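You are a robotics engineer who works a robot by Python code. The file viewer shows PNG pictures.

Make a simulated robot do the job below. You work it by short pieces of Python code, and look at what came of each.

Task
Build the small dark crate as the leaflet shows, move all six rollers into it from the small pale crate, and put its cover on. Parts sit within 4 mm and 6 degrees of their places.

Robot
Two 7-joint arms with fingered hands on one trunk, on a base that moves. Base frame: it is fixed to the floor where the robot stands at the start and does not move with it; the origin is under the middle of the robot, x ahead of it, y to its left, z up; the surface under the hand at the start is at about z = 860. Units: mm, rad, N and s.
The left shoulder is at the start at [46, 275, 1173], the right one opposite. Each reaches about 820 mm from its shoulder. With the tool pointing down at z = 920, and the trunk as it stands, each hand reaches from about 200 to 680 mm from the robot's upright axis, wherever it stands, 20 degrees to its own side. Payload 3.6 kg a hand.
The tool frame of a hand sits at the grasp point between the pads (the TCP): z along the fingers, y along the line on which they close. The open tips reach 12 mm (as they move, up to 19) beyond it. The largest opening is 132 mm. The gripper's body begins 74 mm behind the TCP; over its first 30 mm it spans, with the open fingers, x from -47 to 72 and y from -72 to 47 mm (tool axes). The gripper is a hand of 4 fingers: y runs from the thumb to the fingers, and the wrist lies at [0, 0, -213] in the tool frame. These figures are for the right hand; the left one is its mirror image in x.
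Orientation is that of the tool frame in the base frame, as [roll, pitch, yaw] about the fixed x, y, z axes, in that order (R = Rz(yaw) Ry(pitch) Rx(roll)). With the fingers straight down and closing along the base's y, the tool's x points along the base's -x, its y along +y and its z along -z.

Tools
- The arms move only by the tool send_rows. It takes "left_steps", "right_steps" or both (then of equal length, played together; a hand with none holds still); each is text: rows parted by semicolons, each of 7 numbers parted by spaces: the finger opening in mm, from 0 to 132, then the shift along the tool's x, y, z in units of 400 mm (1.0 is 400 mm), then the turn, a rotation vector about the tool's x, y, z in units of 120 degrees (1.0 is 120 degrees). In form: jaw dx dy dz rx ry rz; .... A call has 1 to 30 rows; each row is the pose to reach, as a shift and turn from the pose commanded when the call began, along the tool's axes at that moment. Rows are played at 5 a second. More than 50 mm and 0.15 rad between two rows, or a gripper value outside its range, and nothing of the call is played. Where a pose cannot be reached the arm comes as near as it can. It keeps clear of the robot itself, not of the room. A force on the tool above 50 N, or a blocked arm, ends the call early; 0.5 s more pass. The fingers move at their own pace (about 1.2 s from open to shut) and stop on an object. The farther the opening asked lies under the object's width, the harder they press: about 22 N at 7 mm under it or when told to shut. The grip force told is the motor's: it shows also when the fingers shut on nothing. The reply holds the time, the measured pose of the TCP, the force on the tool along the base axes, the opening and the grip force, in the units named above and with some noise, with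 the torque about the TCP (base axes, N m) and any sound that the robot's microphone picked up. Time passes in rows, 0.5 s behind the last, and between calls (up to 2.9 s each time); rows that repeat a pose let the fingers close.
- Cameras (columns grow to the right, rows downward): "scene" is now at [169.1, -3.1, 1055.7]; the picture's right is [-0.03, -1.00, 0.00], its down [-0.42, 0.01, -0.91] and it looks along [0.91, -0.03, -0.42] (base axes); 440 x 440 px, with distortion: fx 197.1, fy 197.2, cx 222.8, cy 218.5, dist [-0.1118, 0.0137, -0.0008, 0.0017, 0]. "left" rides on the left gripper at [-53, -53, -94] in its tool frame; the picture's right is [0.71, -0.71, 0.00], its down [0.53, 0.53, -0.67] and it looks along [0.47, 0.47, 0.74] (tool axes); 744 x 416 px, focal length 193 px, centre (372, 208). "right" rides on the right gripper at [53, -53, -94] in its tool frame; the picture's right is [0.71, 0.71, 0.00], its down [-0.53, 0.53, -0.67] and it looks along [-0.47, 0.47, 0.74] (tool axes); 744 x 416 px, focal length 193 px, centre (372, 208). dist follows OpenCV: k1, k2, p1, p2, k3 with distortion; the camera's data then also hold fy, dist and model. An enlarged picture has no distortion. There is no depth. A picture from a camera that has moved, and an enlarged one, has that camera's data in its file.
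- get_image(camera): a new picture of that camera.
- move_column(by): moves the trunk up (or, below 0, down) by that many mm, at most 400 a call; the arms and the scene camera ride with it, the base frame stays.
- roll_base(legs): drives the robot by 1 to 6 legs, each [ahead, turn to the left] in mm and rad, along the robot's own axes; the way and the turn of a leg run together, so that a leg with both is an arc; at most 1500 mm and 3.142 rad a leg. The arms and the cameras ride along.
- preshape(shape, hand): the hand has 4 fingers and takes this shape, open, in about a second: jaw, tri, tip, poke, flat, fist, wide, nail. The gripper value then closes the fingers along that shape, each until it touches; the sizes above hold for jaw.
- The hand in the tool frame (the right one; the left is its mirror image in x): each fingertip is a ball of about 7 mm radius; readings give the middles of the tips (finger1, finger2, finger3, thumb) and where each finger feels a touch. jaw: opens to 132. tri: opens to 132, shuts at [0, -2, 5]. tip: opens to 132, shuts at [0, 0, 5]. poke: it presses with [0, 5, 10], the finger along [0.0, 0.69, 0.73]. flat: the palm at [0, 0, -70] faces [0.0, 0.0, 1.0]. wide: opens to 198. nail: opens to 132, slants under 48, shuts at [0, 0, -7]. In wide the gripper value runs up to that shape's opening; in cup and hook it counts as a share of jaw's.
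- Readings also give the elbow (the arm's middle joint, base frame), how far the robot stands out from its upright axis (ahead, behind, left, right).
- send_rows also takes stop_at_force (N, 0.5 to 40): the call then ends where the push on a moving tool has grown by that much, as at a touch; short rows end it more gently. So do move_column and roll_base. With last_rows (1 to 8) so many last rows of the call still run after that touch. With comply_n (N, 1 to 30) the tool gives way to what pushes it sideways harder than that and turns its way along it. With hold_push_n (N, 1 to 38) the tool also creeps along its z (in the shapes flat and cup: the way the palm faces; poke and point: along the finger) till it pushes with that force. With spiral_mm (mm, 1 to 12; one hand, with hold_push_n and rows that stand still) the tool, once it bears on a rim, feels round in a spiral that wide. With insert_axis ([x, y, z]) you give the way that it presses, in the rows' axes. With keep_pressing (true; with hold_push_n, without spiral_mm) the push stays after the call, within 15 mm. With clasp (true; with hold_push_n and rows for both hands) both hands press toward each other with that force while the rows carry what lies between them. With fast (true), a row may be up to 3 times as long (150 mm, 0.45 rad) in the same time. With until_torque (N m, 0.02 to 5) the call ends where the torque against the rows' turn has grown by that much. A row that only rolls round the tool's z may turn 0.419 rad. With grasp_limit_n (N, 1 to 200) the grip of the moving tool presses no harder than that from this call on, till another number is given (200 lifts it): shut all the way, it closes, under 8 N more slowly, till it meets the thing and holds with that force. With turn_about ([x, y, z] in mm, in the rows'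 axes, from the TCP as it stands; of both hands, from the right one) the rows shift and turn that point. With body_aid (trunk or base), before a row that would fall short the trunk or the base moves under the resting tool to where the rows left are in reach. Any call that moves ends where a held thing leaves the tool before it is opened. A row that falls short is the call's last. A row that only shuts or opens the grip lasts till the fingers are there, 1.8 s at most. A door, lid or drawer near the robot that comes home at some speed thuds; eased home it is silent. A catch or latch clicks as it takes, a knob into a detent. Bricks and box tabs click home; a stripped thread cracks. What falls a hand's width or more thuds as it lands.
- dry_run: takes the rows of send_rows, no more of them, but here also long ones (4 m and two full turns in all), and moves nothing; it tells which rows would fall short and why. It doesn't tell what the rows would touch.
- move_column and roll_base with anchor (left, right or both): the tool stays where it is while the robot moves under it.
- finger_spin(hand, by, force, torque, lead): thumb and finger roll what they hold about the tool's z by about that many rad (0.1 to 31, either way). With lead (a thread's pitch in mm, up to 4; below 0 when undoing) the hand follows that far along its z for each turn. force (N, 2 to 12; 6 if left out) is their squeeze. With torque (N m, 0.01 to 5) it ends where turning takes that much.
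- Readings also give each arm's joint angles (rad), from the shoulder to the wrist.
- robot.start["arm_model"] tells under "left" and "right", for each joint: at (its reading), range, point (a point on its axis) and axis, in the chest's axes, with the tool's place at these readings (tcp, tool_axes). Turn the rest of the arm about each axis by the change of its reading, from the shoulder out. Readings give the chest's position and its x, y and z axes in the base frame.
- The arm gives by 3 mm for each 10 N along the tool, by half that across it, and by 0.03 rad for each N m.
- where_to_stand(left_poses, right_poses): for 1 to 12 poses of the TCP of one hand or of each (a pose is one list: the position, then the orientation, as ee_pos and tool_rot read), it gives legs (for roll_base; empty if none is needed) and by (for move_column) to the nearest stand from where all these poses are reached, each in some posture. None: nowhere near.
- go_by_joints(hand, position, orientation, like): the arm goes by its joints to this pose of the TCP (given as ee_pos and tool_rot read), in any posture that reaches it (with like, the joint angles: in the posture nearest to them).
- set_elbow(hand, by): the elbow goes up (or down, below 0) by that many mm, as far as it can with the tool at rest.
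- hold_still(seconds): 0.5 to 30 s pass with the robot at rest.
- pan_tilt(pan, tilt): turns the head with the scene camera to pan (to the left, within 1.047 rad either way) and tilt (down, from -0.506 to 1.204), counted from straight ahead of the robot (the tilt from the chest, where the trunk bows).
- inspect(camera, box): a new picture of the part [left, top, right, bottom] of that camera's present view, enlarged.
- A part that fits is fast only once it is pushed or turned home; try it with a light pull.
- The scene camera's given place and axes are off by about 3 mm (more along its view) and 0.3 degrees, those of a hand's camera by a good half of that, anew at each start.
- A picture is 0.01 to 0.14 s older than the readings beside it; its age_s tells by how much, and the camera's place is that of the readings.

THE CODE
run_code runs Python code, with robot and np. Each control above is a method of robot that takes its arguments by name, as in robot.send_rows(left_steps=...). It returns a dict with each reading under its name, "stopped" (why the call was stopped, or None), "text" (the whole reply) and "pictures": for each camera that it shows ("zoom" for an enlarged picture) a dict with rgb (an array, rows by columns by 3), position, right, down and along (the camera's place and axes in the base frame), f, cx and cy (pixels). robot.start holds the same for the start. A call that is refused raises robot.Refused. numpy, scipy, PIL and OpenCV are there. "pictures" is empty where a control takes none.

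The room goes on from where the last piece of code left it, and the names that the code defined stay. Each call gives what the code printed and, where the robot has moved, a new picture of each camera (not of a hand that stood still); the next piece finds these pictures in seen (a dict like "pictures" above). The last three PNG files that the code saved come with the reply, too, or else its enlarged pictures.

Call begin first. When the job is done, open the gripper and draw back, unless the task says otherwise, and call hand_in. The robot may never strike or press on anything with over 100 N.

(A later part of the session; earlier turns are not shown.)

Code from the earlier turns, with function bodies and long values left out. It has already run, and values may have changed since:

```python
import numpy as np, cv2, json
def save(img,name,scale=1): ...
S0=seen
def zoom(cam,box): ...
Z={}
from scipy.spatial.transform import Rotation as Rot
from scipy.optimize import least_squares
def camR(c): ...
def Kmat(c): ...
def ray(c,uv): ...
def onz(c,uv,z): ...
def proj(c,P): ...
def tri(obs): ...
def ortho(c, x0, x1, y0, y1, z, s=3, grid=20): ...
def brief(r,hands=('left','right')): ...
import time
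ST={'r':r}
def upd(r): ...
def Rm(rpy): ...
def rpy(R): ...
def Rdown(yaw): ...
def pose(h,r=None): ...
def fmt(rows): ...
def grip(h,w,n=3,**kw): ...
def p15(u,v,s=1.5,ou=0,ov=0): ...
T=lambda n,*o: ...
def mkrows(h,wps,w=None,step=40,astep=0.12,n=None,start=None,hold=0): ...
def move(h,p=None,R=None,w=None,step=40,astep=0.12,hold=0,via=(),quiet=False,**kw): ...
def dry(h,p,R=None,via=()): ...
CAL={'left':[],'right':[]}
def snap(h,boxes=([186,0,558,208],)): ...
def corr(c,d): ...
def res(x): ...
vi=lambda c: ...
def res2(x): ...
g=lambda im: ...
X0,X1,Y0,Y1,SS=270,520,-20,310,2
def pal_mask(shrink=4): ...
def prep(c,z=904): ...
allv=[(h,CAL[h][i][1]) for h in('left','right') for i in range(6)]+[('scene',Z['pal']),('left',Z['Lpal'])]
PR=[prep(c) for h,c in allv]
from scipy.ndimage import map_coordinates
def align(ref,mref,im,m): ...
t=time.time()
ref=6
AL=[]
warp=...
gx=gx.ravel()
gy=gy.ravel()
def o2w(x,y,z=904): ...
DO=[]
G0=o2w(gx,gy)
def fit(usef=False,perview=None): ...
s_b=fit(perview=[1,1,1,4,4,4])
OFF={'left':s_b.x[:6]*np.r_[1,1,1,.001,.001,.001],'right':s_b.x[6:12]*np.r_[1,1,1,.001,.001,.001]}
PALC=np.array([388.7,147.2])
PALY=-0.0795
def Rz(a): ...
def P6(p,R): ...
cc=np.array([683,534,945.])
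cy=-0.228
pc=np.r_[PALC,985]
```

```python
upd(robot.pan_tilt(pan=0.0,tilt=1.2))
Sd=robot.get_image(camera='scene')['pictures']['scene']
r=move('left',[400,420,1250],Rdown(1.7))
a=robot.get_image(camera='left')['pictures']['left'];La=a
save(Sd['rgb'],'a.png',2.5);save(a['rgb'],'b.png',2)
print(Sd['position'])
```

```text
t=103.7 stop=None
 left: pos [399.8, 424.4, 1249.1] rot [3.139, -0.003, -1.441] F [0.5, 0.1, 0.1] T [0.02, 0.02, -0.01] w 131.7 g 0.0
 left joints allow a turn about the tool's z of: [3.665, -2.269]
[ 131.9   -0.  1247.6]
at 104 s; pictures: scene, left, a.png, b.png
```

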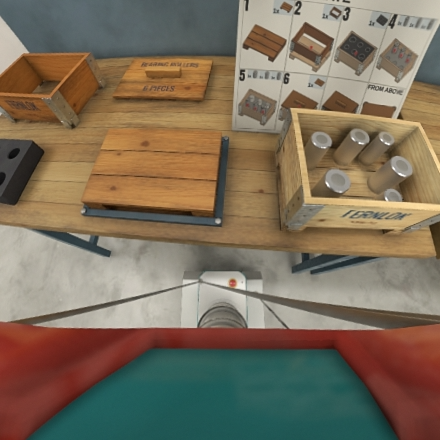

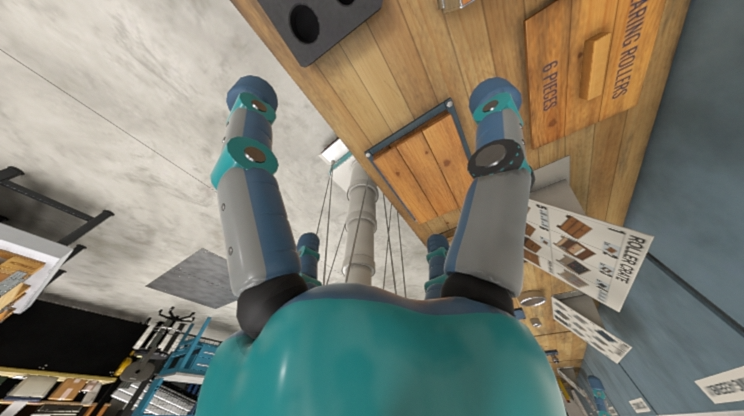

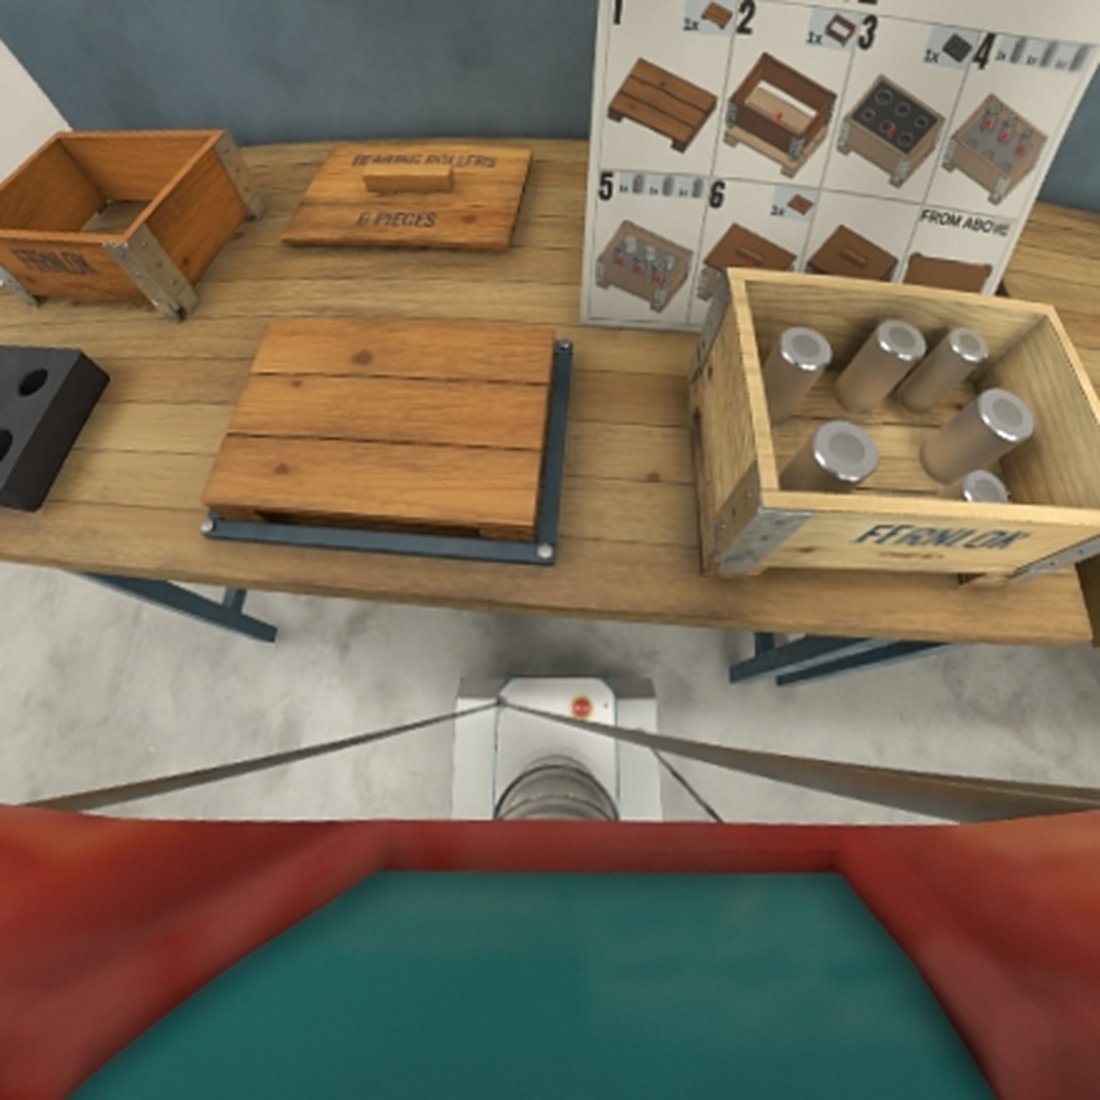

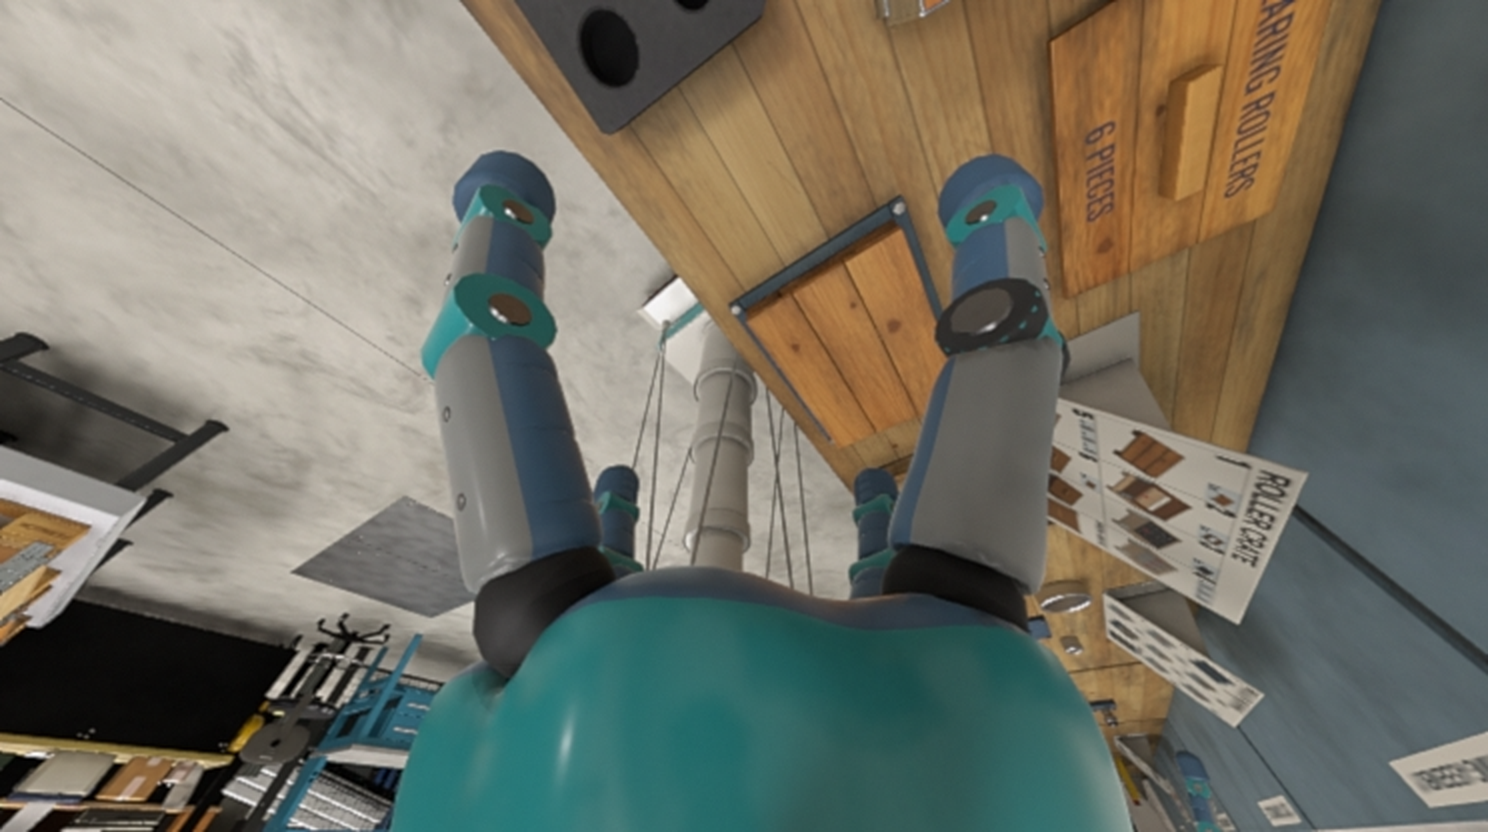

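```python
q=lambda u,v:p15(u,v,2.5)
T('anchor',(Sd,q(501,702)),(Z['Lpal'],p15(768,392)))
T('anchor2',(Sd,q(501,702)),(CAL['left'][0][1],(600,200)))
T('estop',(Sd,q(582,707)),(S0['scene'],(235,398)))
for n,uv in dict(legL=(272,641),legR=(733,683),legR2=(779,685),baseFL=(462,678),baseFR=(651,678),bL=(452,818),bR=(661,818)).items(): print(n,onz(Sd,q(*uv),0),onz(Sd,q(*uv),150),onz(Sd,q(*uv),300))
for uv in ((0,563),(300,585),(560,607),(800,627),(1090,640)): print('edge',onz(Sd,q(*uv),863))
print('side anchor',tri([(La,(333,162)),(Z['Lpal'],p15(683,525))]))
print('base corner',tri([(La,(319.5,155.5)),(Z['Lpal'],p15(675,562))]))
print('table FL corner',onz(Z['Lins'],p15(534,593),863))
upd(robot.pan_tilt(pan=0.0,tilt=0.9))
r=move('right',[450,-330,1330],Rdown(0))
# look at the robot from the left hand
Rl=Rdown(0.5)
dry('left',[560,330,1300],Rot.from_rotvec([0,0.6,0]).as_matrix()@Rdown(0.4))
```

```text
anchor [169.93  39.47 753.84] [17.23, 17.23]
anchor2 [171.52  47.5  713.42] [13.69, 13.69]
estop [186.4  -49.01 216.86] [0.25, 0.25]
legL [350.54 755.51   0.  ] [324.26 664.67 150.  ] [297.97 573.84 300.  ]
legR [ 250.77 -438.45    0.  ] [ 236.48 -385.74  150.  ] [ 222.19 -333.02  300.  ]
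legR2 [ 242.76 -557.07    0.  ] [ 229.43 -490.09  150.  ] [ 216.1  -423.12  300.  ]
baseFL [266.56 238.7    0.  ] [250.37 210.   150.  ] [234.18 181.3  300.  ]
baseFR [ 266.6 -232.     0. ] [ 250.41 -204.11  150.  ] [ 234.21 -176.21  300.  ]
bL [-57.39 246.1    0.  ] [-34.63 216.51 150.  ] [-11.87 186.92 300.  ]
bR [ -56.74 -238.12    0.  ] [ -34.06 -209.49  150.  ] [ -11.38 -180.86  300.  ]
edge [264.14 551.62 863.  ]
edge [247.13 216.84 863.  ]
edge [229.76  -1.9  863.  ]
edge [ 211.53 -196.09  863.  ]
edge [ 190.64 -476.91  863.  ]
side anchor (array([-116.24,  156.46,  248.42]), [2.89, 2.89])
base corner (array([-227.77,  208.  ,  112.76]), [6.56, 6.56])
table FL corner [295.04 793.24 863.  ]
t=106.6 stop=None
 right: pos [450.2, -329.6, 1329.9] rot [-3.142, 0.0, -3.14] F [-0.2, -0.6, -0.3] T [-0.01, 0.03, -0.03] w 132.0 g 0.0
 right joints allow a turn about the tool's z of: [3.84, -2.269]
left hand would fall short: row 10, 11 (row 10: joint 6 at its end (1 is at the shoulder); short by 17.0 mm and 0.122 rad; no clear posture reaches the last pose from here; it does with the base 100.0 mm ahead and 0.0 to the left; it does with the tool turned by [0.175, -0.489, -0.122] rad about the base axes; with body_aid the robot looks for a place from which the rows are in reach)
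left fingertips at the last pose, as now bent (base frame): [[613.0, 358.0, 1259.0], [534.0, 396.0, 1312.0], [502.0, 301.0, 1334.0], [582.0, 262.0, 1280.0]]
at 107 s; pictures: scene, right
```

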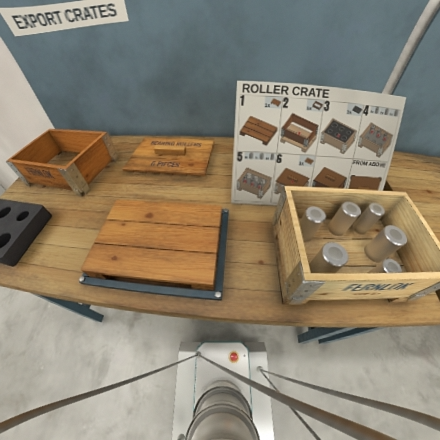

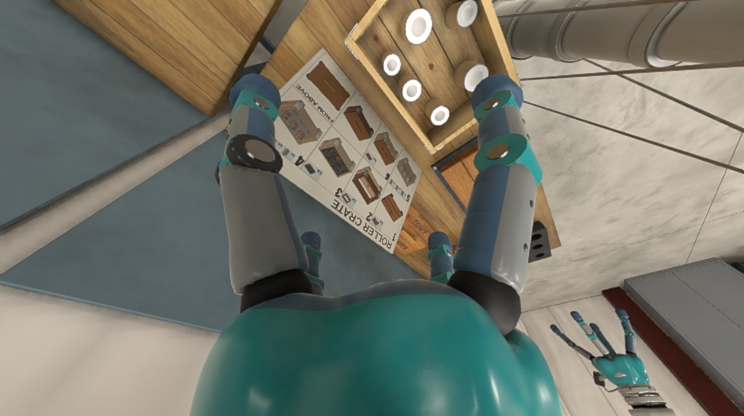

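```python
r=move('right',[480,-150,1280],Rdown(2.3))
Ra=robot.get_image(camera='right')['pictures']['right']
r=move('left',[480,300,1280],Rdown(0.2))
Lb=robot.get_image(camera='left')['pictures']['left']
save(Ra['rgb'],'a.png',2);save(Lb['rgb'],'b.png',2)
```

```text
t=111.1 stop=None
 right: pos [479.3, -148.7, 1277.5] rot [-3.14, 0.005, -0.838] F [-0.1, 0.7, 0.0] T [0.02, -0.01, -0.01] w 132.0 g 0.0
 right joints allow a turn about the tool's z of: [5.76, -0.175]
t=114.1 stop=None
 left: pos [480.8, 299.1, 1280.8] rot [-3.141, 0.002, -2.939] F [-0.3, 0.8, 0.3] T [-0.02, 0.01, 0.0] w 131.7 g 0.0
 left joints allow a turn about the tool's z of: [2.443, -3.491]
at 114 s; pictures: scene, right, left, a.png, b.png
```

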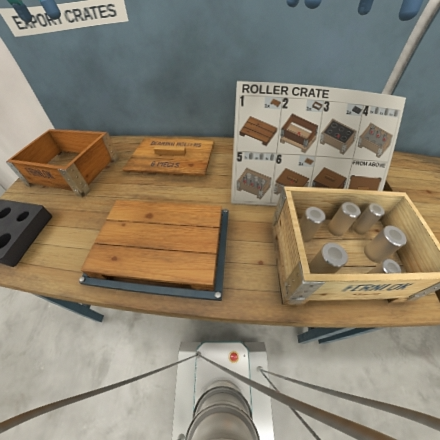

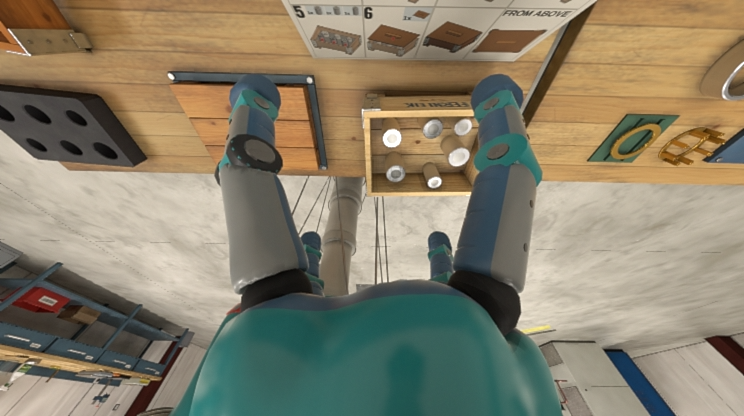

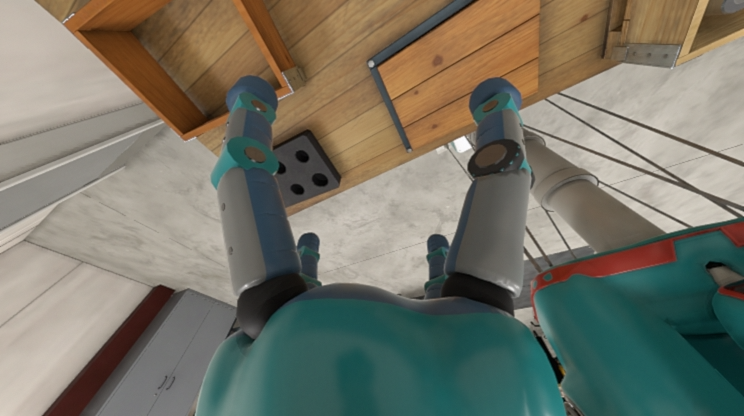

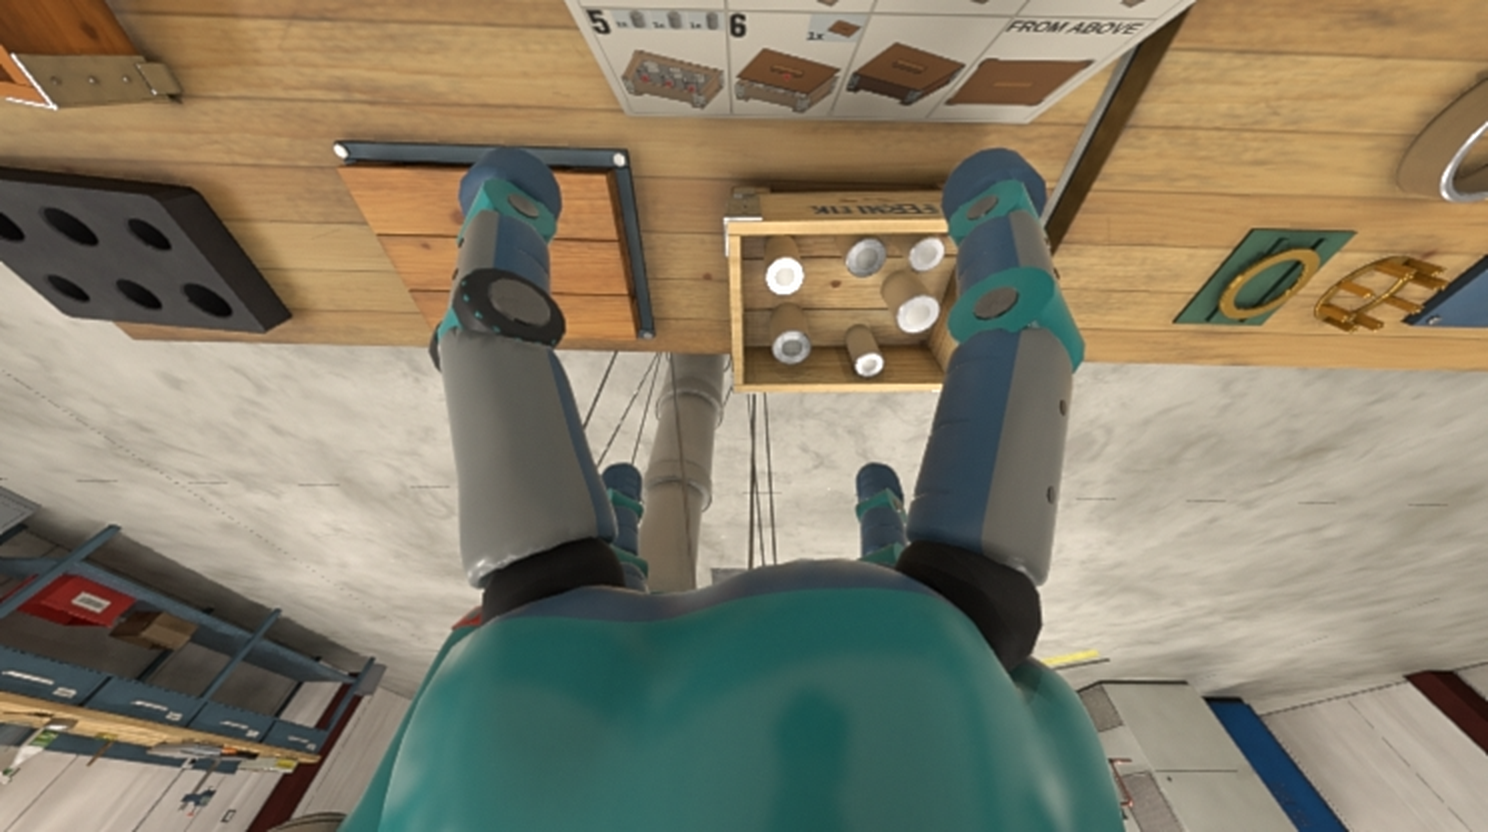

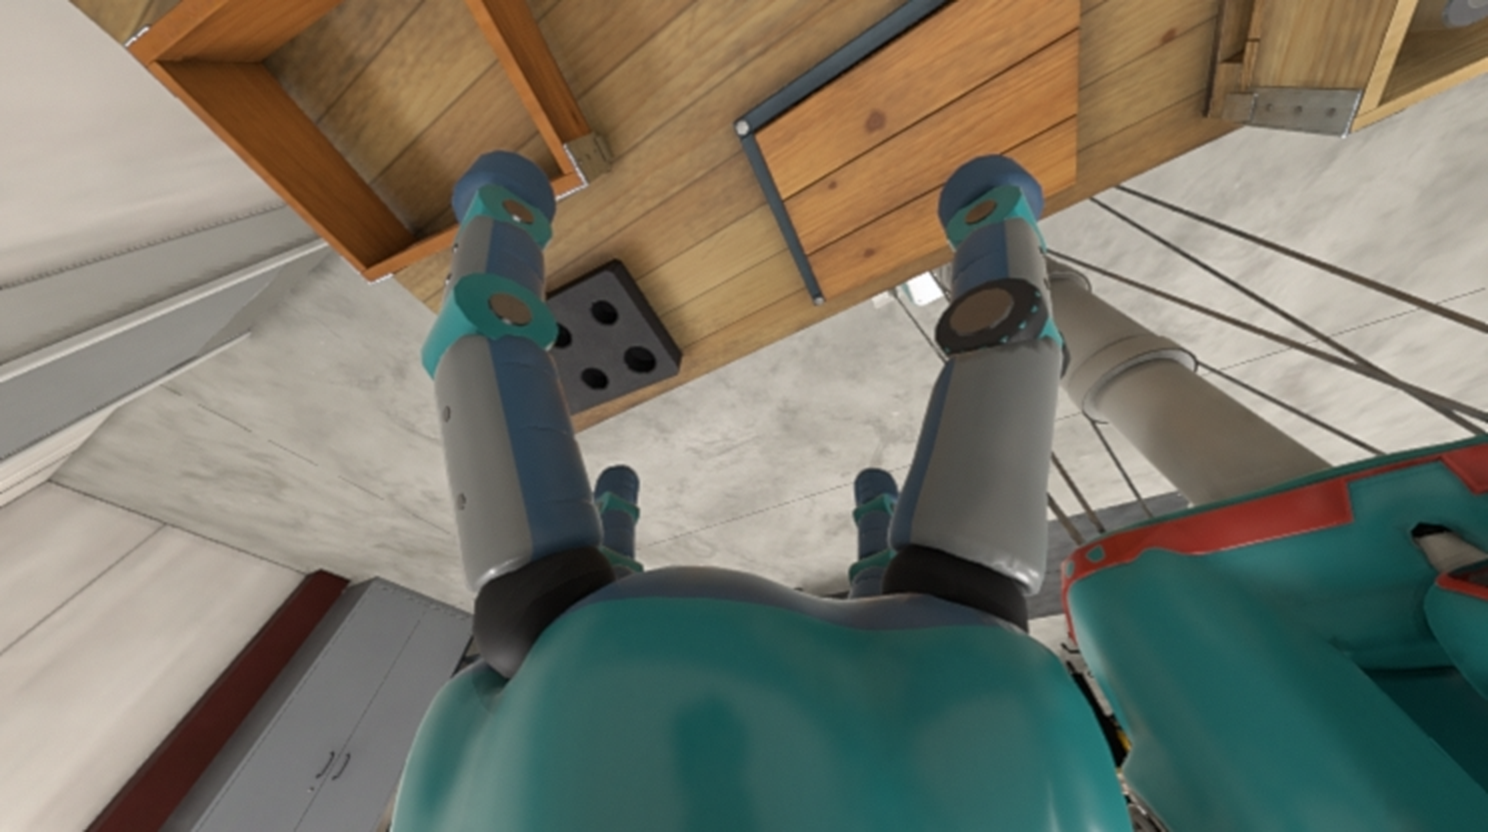

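```python
BY=-0.0795
def uv2w(u,v): return (Rz(BY)@[u,v,0])[:2]
def w2uv(p): return (Rz(-BY)@[p[0],p[1],0])[:2]
def base(): return np.array(ST['r']['robot x, y, heading'])
wrap=lambda a:(a+np.pi)%(2*np.pi)-np.pi
def roll(legs,**kw):
    r=upd(robot.roll_base(legs=[[float(a),float(b)] for a,b in legs],**kw));b=base();print('base',b,'uv',w2uv(b),r['stopped'],[l for l in r['text'].split('\n') if not l.startswith(('time','left_','right_','trunk travel','robot x','stands out','chest','head pan'))]);return r
move('right',[430,-150,1300],Rdown(0.7));move('left',[430,200,1300],Rdown(0.7))
roll([[-50,0]])
b=base();tgt=uv2w(-40,500);d=tgt-b[:2];a=np.arctan2(d[1],d[0])
roll([[0,wrap(a-b[2])],[np.linalg.norm(d),0]])
roll([[0,wrap(BY-base()[2])]])
```

```text
t=117.3 stop=None
 right: pos [430.6, -151.2, 1300.0] rot [-3.139, 0.001, -2.442] F [-0.2, -0.7, -0.5] T [0.04, -0.03, 0.03] w 132.0 g 0.1
 right joints allow a turn about the tool's z of: [4.014, -1.92]
t=118.8 stop=None
 left: pos [430.7, 200.3, 1296.4] rot [3.136, 0.006, -2.437] F [0.5, -0.6, 0.2] T [-0.01, -0.02, -0.03] w 131.7 g 0.0
 left joints allow a turn about the tool's z of: [3.316, -2.793]
base [-49.8  -1.5  -0. ] uv [-49.52  -5.45] None []
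base [ 54.   492.8    1.46] uv [ 14.69 495.53] None []
base [ 62.2  559.    -0.07] uv [ 17.61 562.17] stopped in leg 1: the robot was blocked (base on something outside, ahead, 0.24 m up); the commanded pose is now the measured one ['stops so far: 1', 'stopped in leg 1: the robot was blocked (base on something outside, ahead, 0.24 m up); the commanded pose is now the measured one']
at 134 s; pictures: scene, right, left
```

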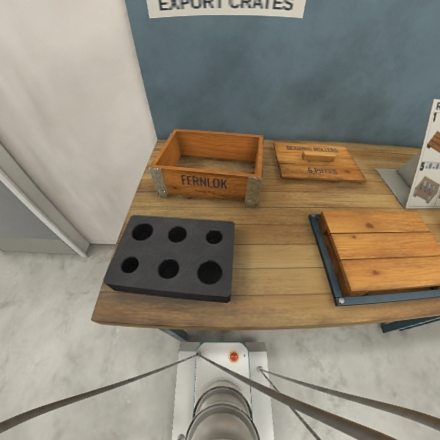

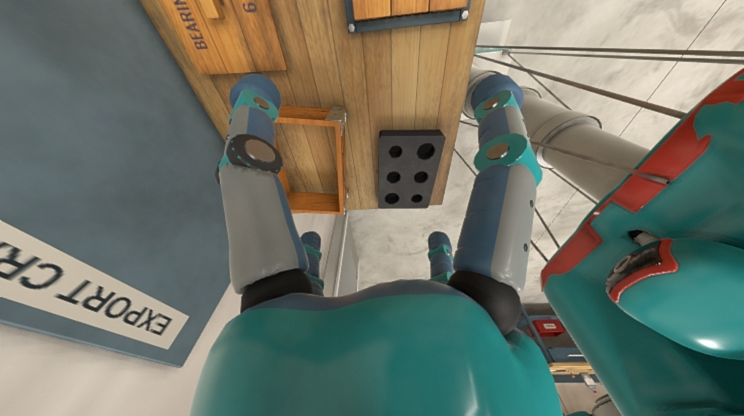

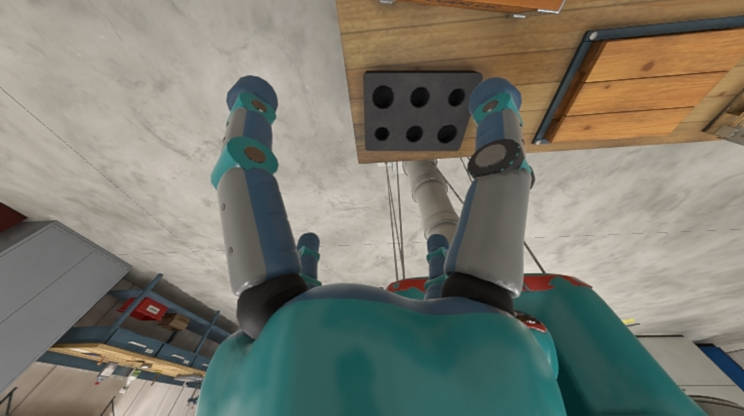

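```python
S2=robot.get_image(camera='scene')['pictures']['scene']
Z['col2']=zoom('scene',[140,100,280,240]);Z['ins2']=zoom('scene',[95,185,245,335]);Z['pal2']=zoom('scene',[290,180,440,330])
save(np.hstack([Z['col2']['rgb'],Z['ins2']['rgb']]),'a.png',2)
save(ortho(Z['pal2'],260,520,60,330,902,s=2.5),'b.png')
for yl,yr in ((2.356,0.785),(0.785,-0.785),(-0.785,0.785)):
    Lp=[P6(cc+Rz(cy)@[0,135,dz],Rdown(cy+yl)) for dz in (0,100)];Rp=[P6(cc+Rz(cy)@[0,-135,dz],Rdown(cy+yr)) for dz in (0,100)]
    print(yl,yr,robot.where_to_stand(left_poses=Lp,right_poses=Rp)['text'])
brief(ST['r'])
```

```text
2.356 0.785 legs: [[0.0, -0.785], [106.1, 0.0], [0.0, 0.785]]
by: -200.0
0.785 -0.785 legs: [[0.0, -0.785], [106.1, 0.0], [0.0, 0.785]]
by: -200.0
-0.785 0.785 legs: [[0.0, -0.785], [106.1, 0.0], [0.0, 0.785]]
by: -200.0
t=134.0 stop=stopped in leg 1: the robot was blocked (base on something outside, ahead, 0.24 m up); the commanded pose is now the measured one
 left: pos [503.4, 730.0, 1294.8] rot [3.138, 0.003, -2.51] F [0.6, 0.8, -1.0] T [0.0, -0.01, -0.02] w 131.7 g 0.1
 right: pos [480.9, 378.7, 1299.1] rot [-3.139, 0.0, -2.511] F [-0.2, -0.3, -0.4] T [0.0, 0.01, 0.02] w 132.0 g 0.0
 stops so far: 1 | stopped in leg 1: the robot was blocked (base on something outside, ahead, 0.24 m up); the commanded pose is now the measured one
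at 134 s; pictures: scene, a.png, b.png
```

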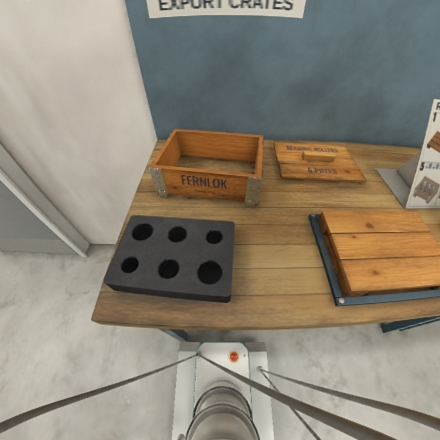

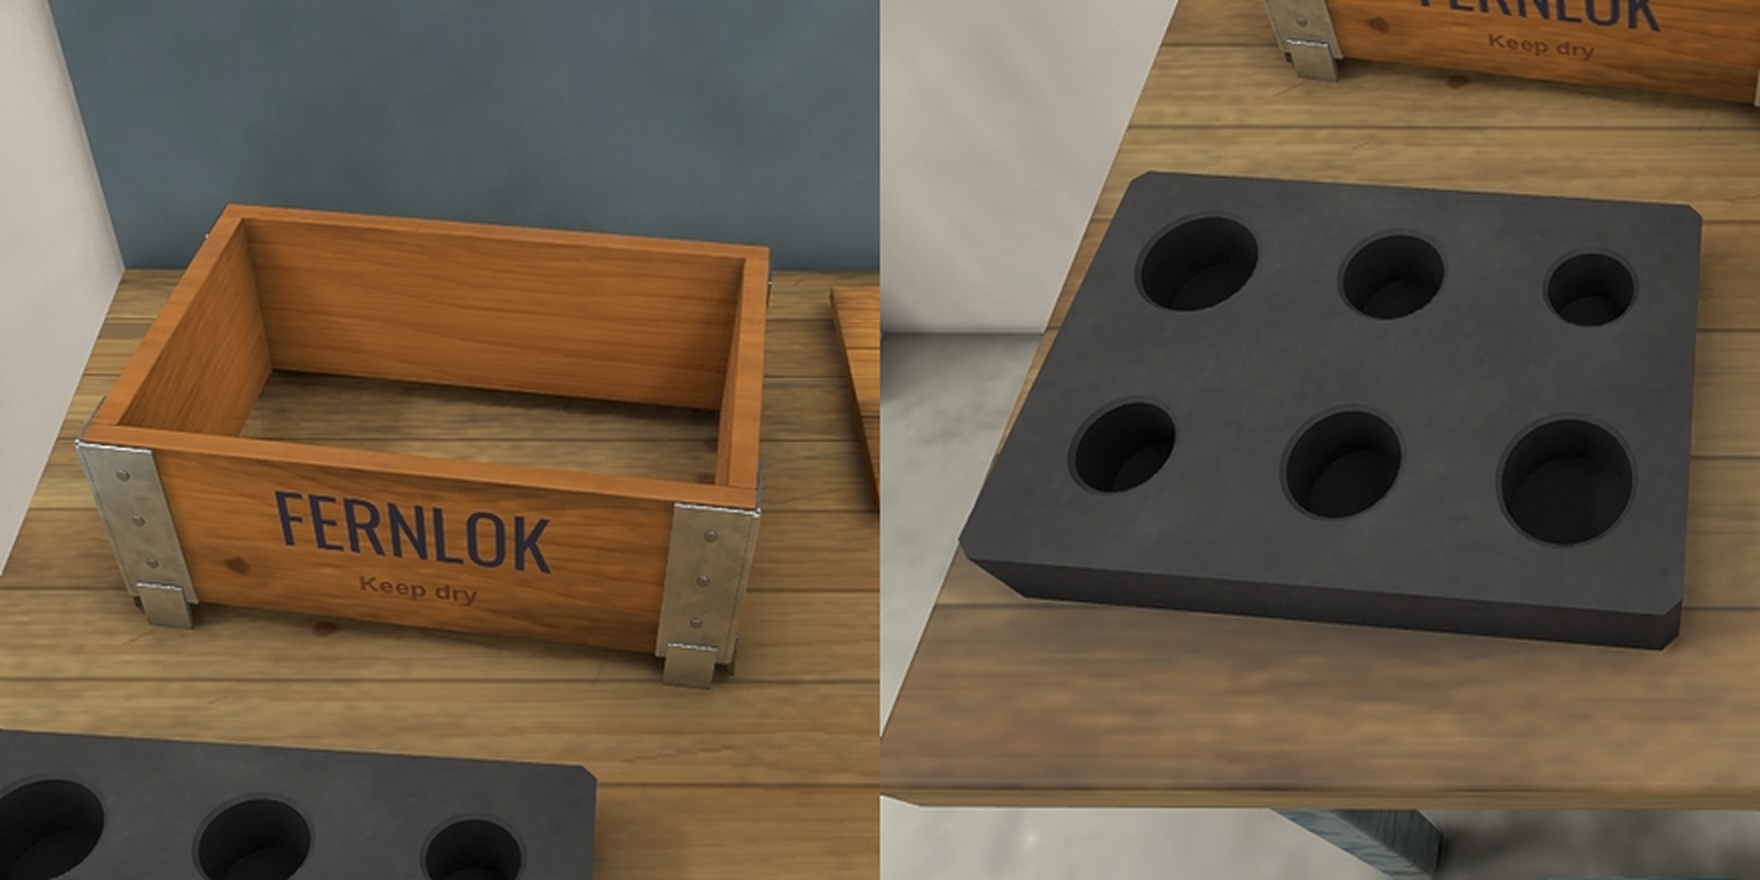

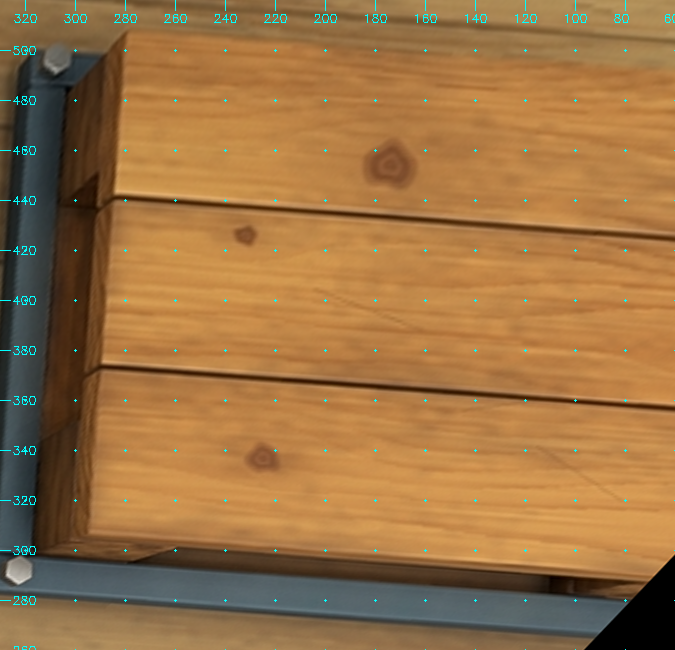

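```python
print(onz(Z['pal'],p15(369,186),902),onz(Z['pal'],p15(230,334),902))
q2=lambda u,v,ou=0,ov=0:p15(u,v,2,ou,ov)
for n,uv in dict(BL=(229,204),BR=(769,247),FR=(755,504),FL=(83,439),iBL=(243,218),iBR=(745,257),iFR=(729,485),iFL=(117,424)).items(): print(n,onz(Z['col2'],q2(*uv),963))
move('left',[503,730,1380]);move('right',[480,380,1380])
r=upd(robot.move_column(by=-220));brief(r);print(r['chest position'],r['chest axes'])
cc=np.array([688,534,945.])
dry('left',cc+Rz(cy)@[0,135,0],Rdown(cy+0.785),via=[(cc+Rz(cy)@[0,135,100],Rdown(cy+0.785))])
dry('right',cc+Rz(cy)@[0,-135,0],Rdown(cy+0.785),via=[(cc+Rz(cy)@[0,-135,100],Rdown(cy+0.785))])
```

```text
[451.6  178.99 902.  ] [334.91 232.4  902.  ]
BL [829.44 662.49 963.  ]
BR [766.27 387.33 963.  ]
FR [571.07 432.24 963.  ]
FL [632.17 706.34 963.  ]
iBL [814.12 653.96 963.  ]
iBR [757.59 401.18 963.  ]
iFR [583.43 440.49 963.  ]
iFL [641.62 693.58 963.  ]
t=135.1 stop=None
 left: pos [502.4, 726.3, 1383.2] rot [3.136, 0.006, -2.507] F [-0.1, 0.2, -0.1] T [-0.04, 0.01, 0.0] w 131.7 g 0.1
 left joints allow a turn about the tool's z of: [3.316, -2.793] | stops so far: 1
t=136.0 stop=None
 right: pos [480.5, 381.2, 1377.3] rot [-3.14, 0.0, -2.51] F [0.3, -0.1, -0.6] T [0.02, 0.0, 0.0] w 132.0 g 0.1
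 right joints allow a turn about the tool's z of: [4.712, -1.92] | stops so far: 1
t=139.3 stop=None
 left: pos [501.9, 728.0, 1161.1] rot [3.137, 0.006, -2.508] F [0.0, 0.0, -0.2] T [-0.02, 0.0, -0.02] w 131.7 g 0.0
 right: pos [480.4, 380.2, 1159.0] rot [-3.138, 0.002, -2.513] F [-0.1, 1.2, -0.6] T [0.0, -0.03, 0.01] w 132.0 g 0.0
 stops so far: 1
[65.0, 560.5, 1177.4] [[0.9974, -0.0685, -0.0203], [0.0685, 0.9976, 0.0], [0.0203, -0.0014, 0.9998]]
left hand would fall short: row 6, 7, 8, 9 (row 6: the arm is stretched; short by 22.0 mm and 0.0 rad; no clear posture reaches the last pose from here; it does with the base 100.0 mm ahead and 0.0 to the left; it does with the tool turned by [-0.436, -0.279, 0.0] rad about the base axes; with body_aid the robot looks for a place from which the rows are in reach)
left fingertips at the last pose, as now bent (base frame): [[781.0, 705.0, 940.0], [681.0, 727.0, 940.0], [657.0, 627.0, 940.0], [758.0, 604.0, 940.0]]
every row is in reach
right fingertips at the last pose, as now bent (base frame): [[597.0, 366.0, 939.0], [620.0, 465.0, 939.0], [719.0, 442.0, 939.0], [697.0, 342.0, 939.0]]
at 139 s; pictures: scene, right, left
```

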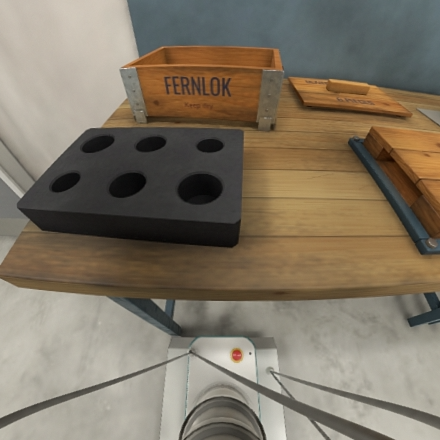

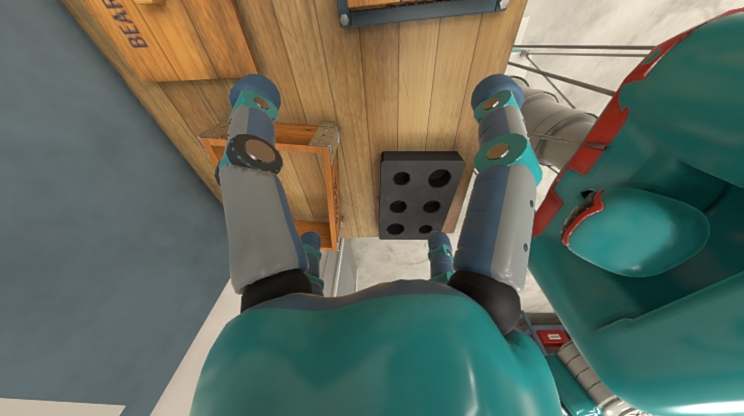

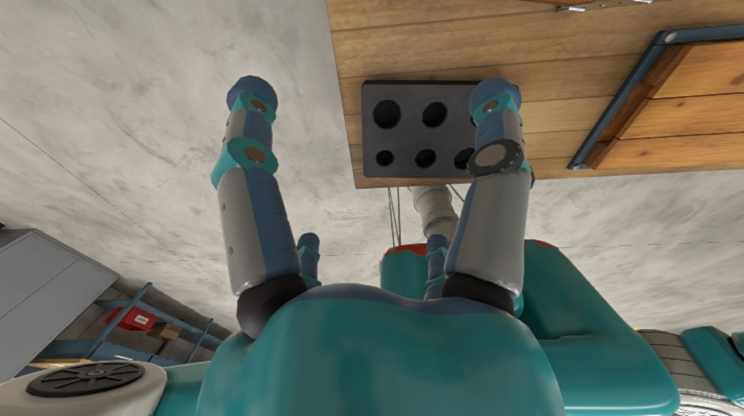

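```python
PV=s_b.x[15+2*len(gx):].reshape(-1,6)*np.r_[1,1,1,.001,.001,.001]
CC=[corr(c,OFF[h]+PV[j]) for j,(h,c,idx,uv) in enumerate(DO)]
st=np.array([ortho(c,265,515,-20,310,902,s=3.5,grid=0) for c in CC]).astype(float)
st[st.sum(3)<5]=np.nan
import warnings;warnings.simplefilter('ignore')
med=np.nanmedian(st,0).astype(np.uint8)
def rect(c,yaw,a,b,z): return np.array([np.r_[c[:2],0]+Rz(yaw)@[sx*a/2,sy*b/2,0]+[0,0,z] for sx,sy in((1,1),(1,-1),(-1,-1),(-1,1))])
def draw_o(im,P,x1,y1,s,col=(0,255,0),closed=True):
    pts=np.c_[(y1-P[:,1])*s-.5,(x1-P[:,0])*s-.5];cv2.polylines(im,[(pts*16).astype(np.int32)],closed,col,1,cv2.LINE_AA,4)
draw_o(med,rect(PALC,PALY,200,280,902),515,310,3.5)
save(med,'a.png')
```

```text
at 139 s; pictures: a.png
```

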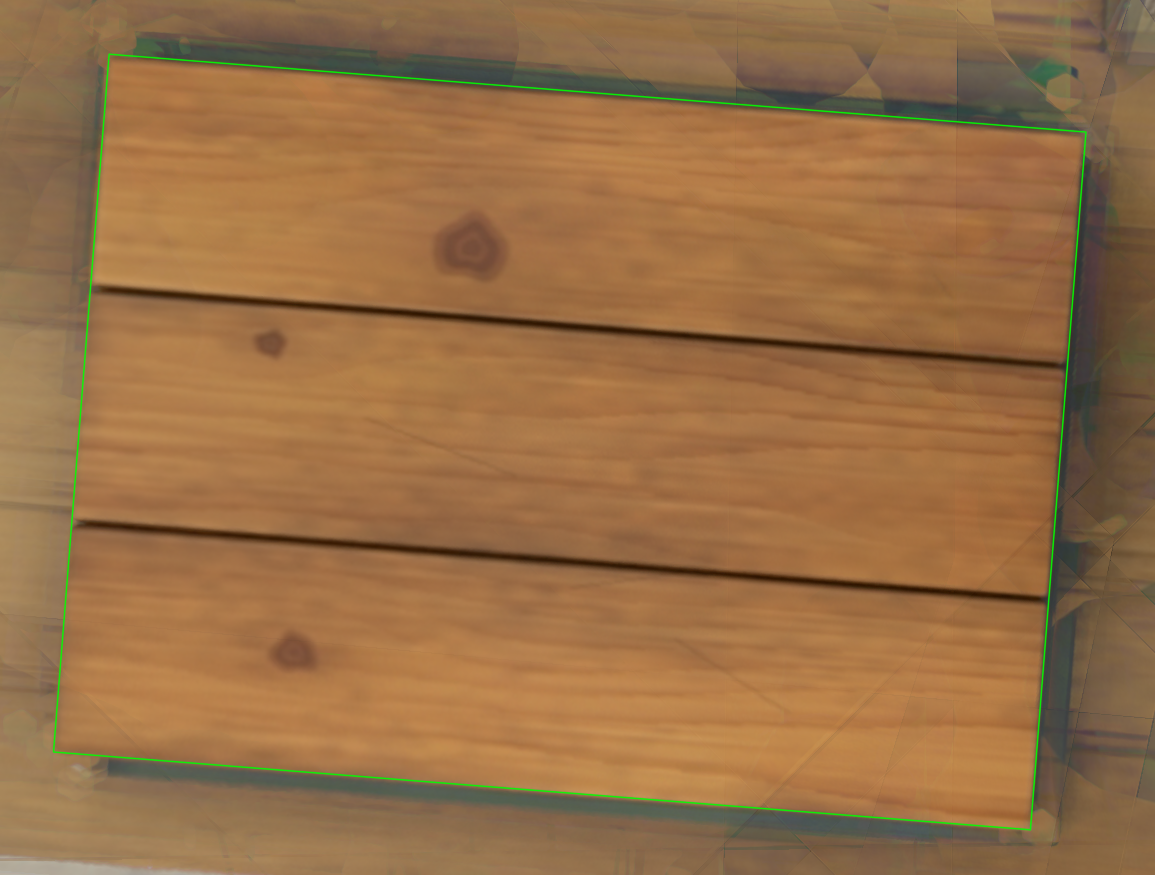

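```python
PC=rect(PALC,PALY,200,280,902) # BL,BR,FR,FL
KP=dict(K1=[444.0,175.3,902],K2=[416.9,232.7,902],K3=[328.9,226.1,902],BL=PC[0],BR=PC[1],FR=PC[2],FL=PC[3])
for n,sx,sy in(('G1L',1,1),('G1R',1,-1),('G2L',-1,1),('G2R',-1,-1)): KP[n]=np.r_[PALC,902]+Rz(PALY)@[sx*33.4,sy*140,0]
SO=[(Z['pal'],k,p15(*uv)) for k,uv in dict(K1=(369,186),K2=(277,216),K3=(230,334),BL=(260,133),BR=(602,154),G1L=(220,198),G2L=(164,280),G1R=(595,224),G2R=(585,313),FL=(94,383)).items()]
for k,(u,v) in dict(K1=(389,165),K2=(245,235),K3=(262,458),BL=(127,32),G1L=(114,196),G2L=(100,367)).items():
    SO.append((Z['pal2'],k,proj(Z['pal2'],[520-(v+.5)/2.5,330-(u+.5)/2.5,902])[0]))
for k,uv in dict(K1=(362,357),K2=(297,384),K3=(282,469),BL=(272,320),BR=(554,329),FL=(204,496),G2R=(542,449),G1R=(549,388)).items(): SO.append((Sd,k,q(*uv)))
def rs(d): return np.r_[np.concatenate([(proj(corr(c,d*np.r_[1,1,1,.001,.001,.001]),KP[k])[0]-uv)/(0.7 if c is not Sd else .5) for c,k,uv in SO]),d/np.r_[3,3,4,5,5,5]]
s=least_squares(rs,np.zeros(6));print(s.x,s.fun.round(1));OFF['scene']=s.x*np.r_[1,1,1,.001,.001,.001]
def cor(c,h): return corr(c,OFF[h])
def Rtilt(yaw,tilt,axyaw): # fingers lean forward (away from the robot) by tilt about the horizontal axis left of axyaw
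    return Rot.from_rotvec(-tilt*(Rz(axyaw)@[0,1,0])).as_matrix()@Rdown(yaw)
TL=0.35
for yl in (0.785,2.356,-0.785):
    dry('left',cc+Rz(cy)@[0,135,0],Rtilt(cy+yl,TL,cy),via=[(cc+Rz(cy)@[0,135,100],Rtilt(cy+yl,TL,cy))])
for yl in (0.785,2.356,-0.785):
    dry('right',cc+Rz(cy)@[0,-135,0],Rtilt(cy+yl,TL,cy),via=[(cc+Rz(cy)@[0,-135,100],Rtilt(cy+yl,TL,cy))])
```

```text
[ 0.52  4.8  -0.77  2.87 -3.82 -1.55] [-0.7  0.1  1.   0.   3.2  0.3  0.6 -0.3 -0.4 -1.2 -3.  -0.  -1.6 -0.7 -0.7 -1.4 -0.  -2.8 -0.9 -0.5  0.7  1.8  0.1  1.3 -0.4  0.8 -0.2 -1.1  0.6  0.4  0.3
 -1.3  1.1  1.9  0.6  1.   1.1  0.8  0.6  0.6  0.9 -0.6 -2.5  5.1  0.2  1.   0.1 -2.5  0.2  1.6 -0.2  0.6 -0.8 -0.3]
every row is in reach
left fingertips at the last pose, as now bent (base frame): [[780.0, 705.0, 958.0], [686.0, 726.0, 923.0], [662.0, 626.0, 923.0], [757.0, 604.0, 958.0]]
every row is in reach
left fingertips at the last pose, as now bent (base frame): [[685.0, 727.0, 923.0], [663.0, 627.0, 923.0], [757.0, 604.0, 958.0], [780.0, 705.0, 958.0]]
every row is in reach
left fingertips at the last pose, as now bent (base frame): [[757.0, 604.0, 958.0], [779.0, 704.0, 958.0], [685.0, 727.0, 923.0], [662.0, 626.0, 923.0]]
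every row is in reach
right fingertips at the last pose, as now bent (base frame): [[602.0, 365.0, 922.0], [625.0, 464.0, 922.0], [718.0, 443.0, 957.0], [695.0, 342.0, 957.0]]
every row is in reach
right fingertips at the last pose, as now bent (base frame): [[695.0, 343.0, 957.0], [602.0, 365.0, 922.0], [624.0, 464.0, 922.0], [719.0, 443.0, 957.0]]
every row is in reach
right fingertips at the last pose, as now bent (base frame): [[624.0, 464.0, 922.0], [718.0, 443.0, 957.0], [695.0, 343.0, 957.0], [601.0, 364.0, 922.0]]
at 139 s; pictures: scene
```

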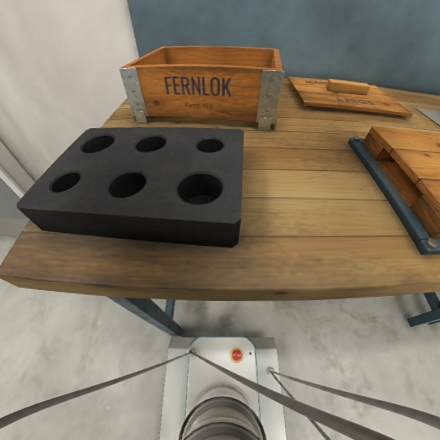

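```python
TL=0.3
b=base()
for ah in (380,450):
    pcv=np.r_[b[:2],975]+Rz(b[2])@[ah,0,0]
    for h,s_,yl in (('left',1,2.356),('right',-1,0.785)):
        dry(h,pcv+Rz(b[2])@[0,s_*134,0],Rtilt(b[2]+yl,TL,b[2]),via=[(pcv+Rz(b[2])@[100,s_*134,100],Rtilt(b[2]+yl,TL,b[2]))])
dry('left',cc+Rz(cy)@[0,135,0],Rtilt(cy+2.356,TL,cy),via=[(cc+Rz(cy)@[0,135,100],Rtilt(cy+2.356,TL,cy))])
```

```text
every row is in reach
left fingertips at the last pose, as now bent (base frame): [[407.0, 722.0, 955.0], [401.0, 620.0, 956.0], [498.0, 612.0, 986.0], [505.0, 715.0, 986.0]]
every row is in reach
right fingertips at the last pose, as now bent (base frame): [[382.0, 353.0, 955.0], [389.0, 454.0, 955.0], [486.0, 448.0, 985.0], [480.0, 346.0, 985.0]]
every row is in reach
left fingertips at the last pose, as now bent (base frame): [[477.0, 717.0, 955.0], [470.0, 615.0, 956.0], [568.0, 608.0, 986.0], [575.0, 711.0, 986.0]]
every row is in reach
right fingertips at the last pose, as now bent (base frame): [[452.0, 348.0, 954.0], [459.0, 450.0, 955.0], [556.0, 443.0, 985.0], [550.0, 341.0, 985.0]]
every row is in reach
left fingertips at the last pose, as now bent (base frame): [[684.0, 727.0, 925.0], [662.0, 627.0, 926.0], [757.0, 604.0, 956.0], [780.0, 705.0, 956.0]]
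at 139 s; pictures: scene
```

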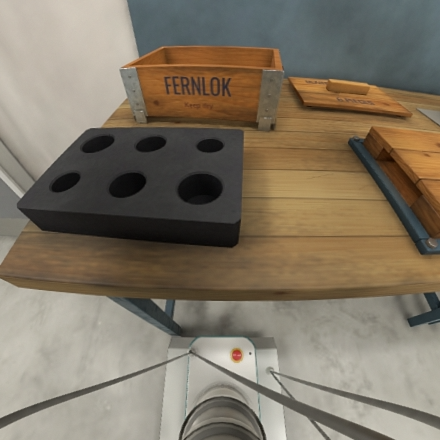

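```python
move('left',cc+Rz(cy)@[-10,135,140],Rtilt(cy+2.356,TL,cy))
move('right',cc+Rz(cy)@[-10,-135,140],Rtilt(cy+0.785,TL,cy))
A=snap('left');B=snap('right')
save(np.vstack([A[1]['rgb'],B[1]['rgb']]),'a.png',1.5)
```

```text
t=142.5 stop=None
 left: pos [707.5, 668.9, 1086.2] rot [-2.93, -0.212, -1.035] F [0.1, 0.3, 0.2] T [0.0, -0.02, -0.03] w 131.7 g 0.0
 left joints allow a turn about the tool's z of: [4.363, -1.571] | stops so far: 1
t=144.0 stop=None
 right: pos [647.7, 403.5, 1083.4] rot [-2.928, 0.211, -2.556] F [-0.3, -0.3, 0.2] T [0.02, -0.04, 0.01] w 132.0 g 0.1
 right joints allow a turn about the tool's z of: [4.363, -1.745] | stops so far: 1
at 145 s; pictures: scene, right, left, a.png
```

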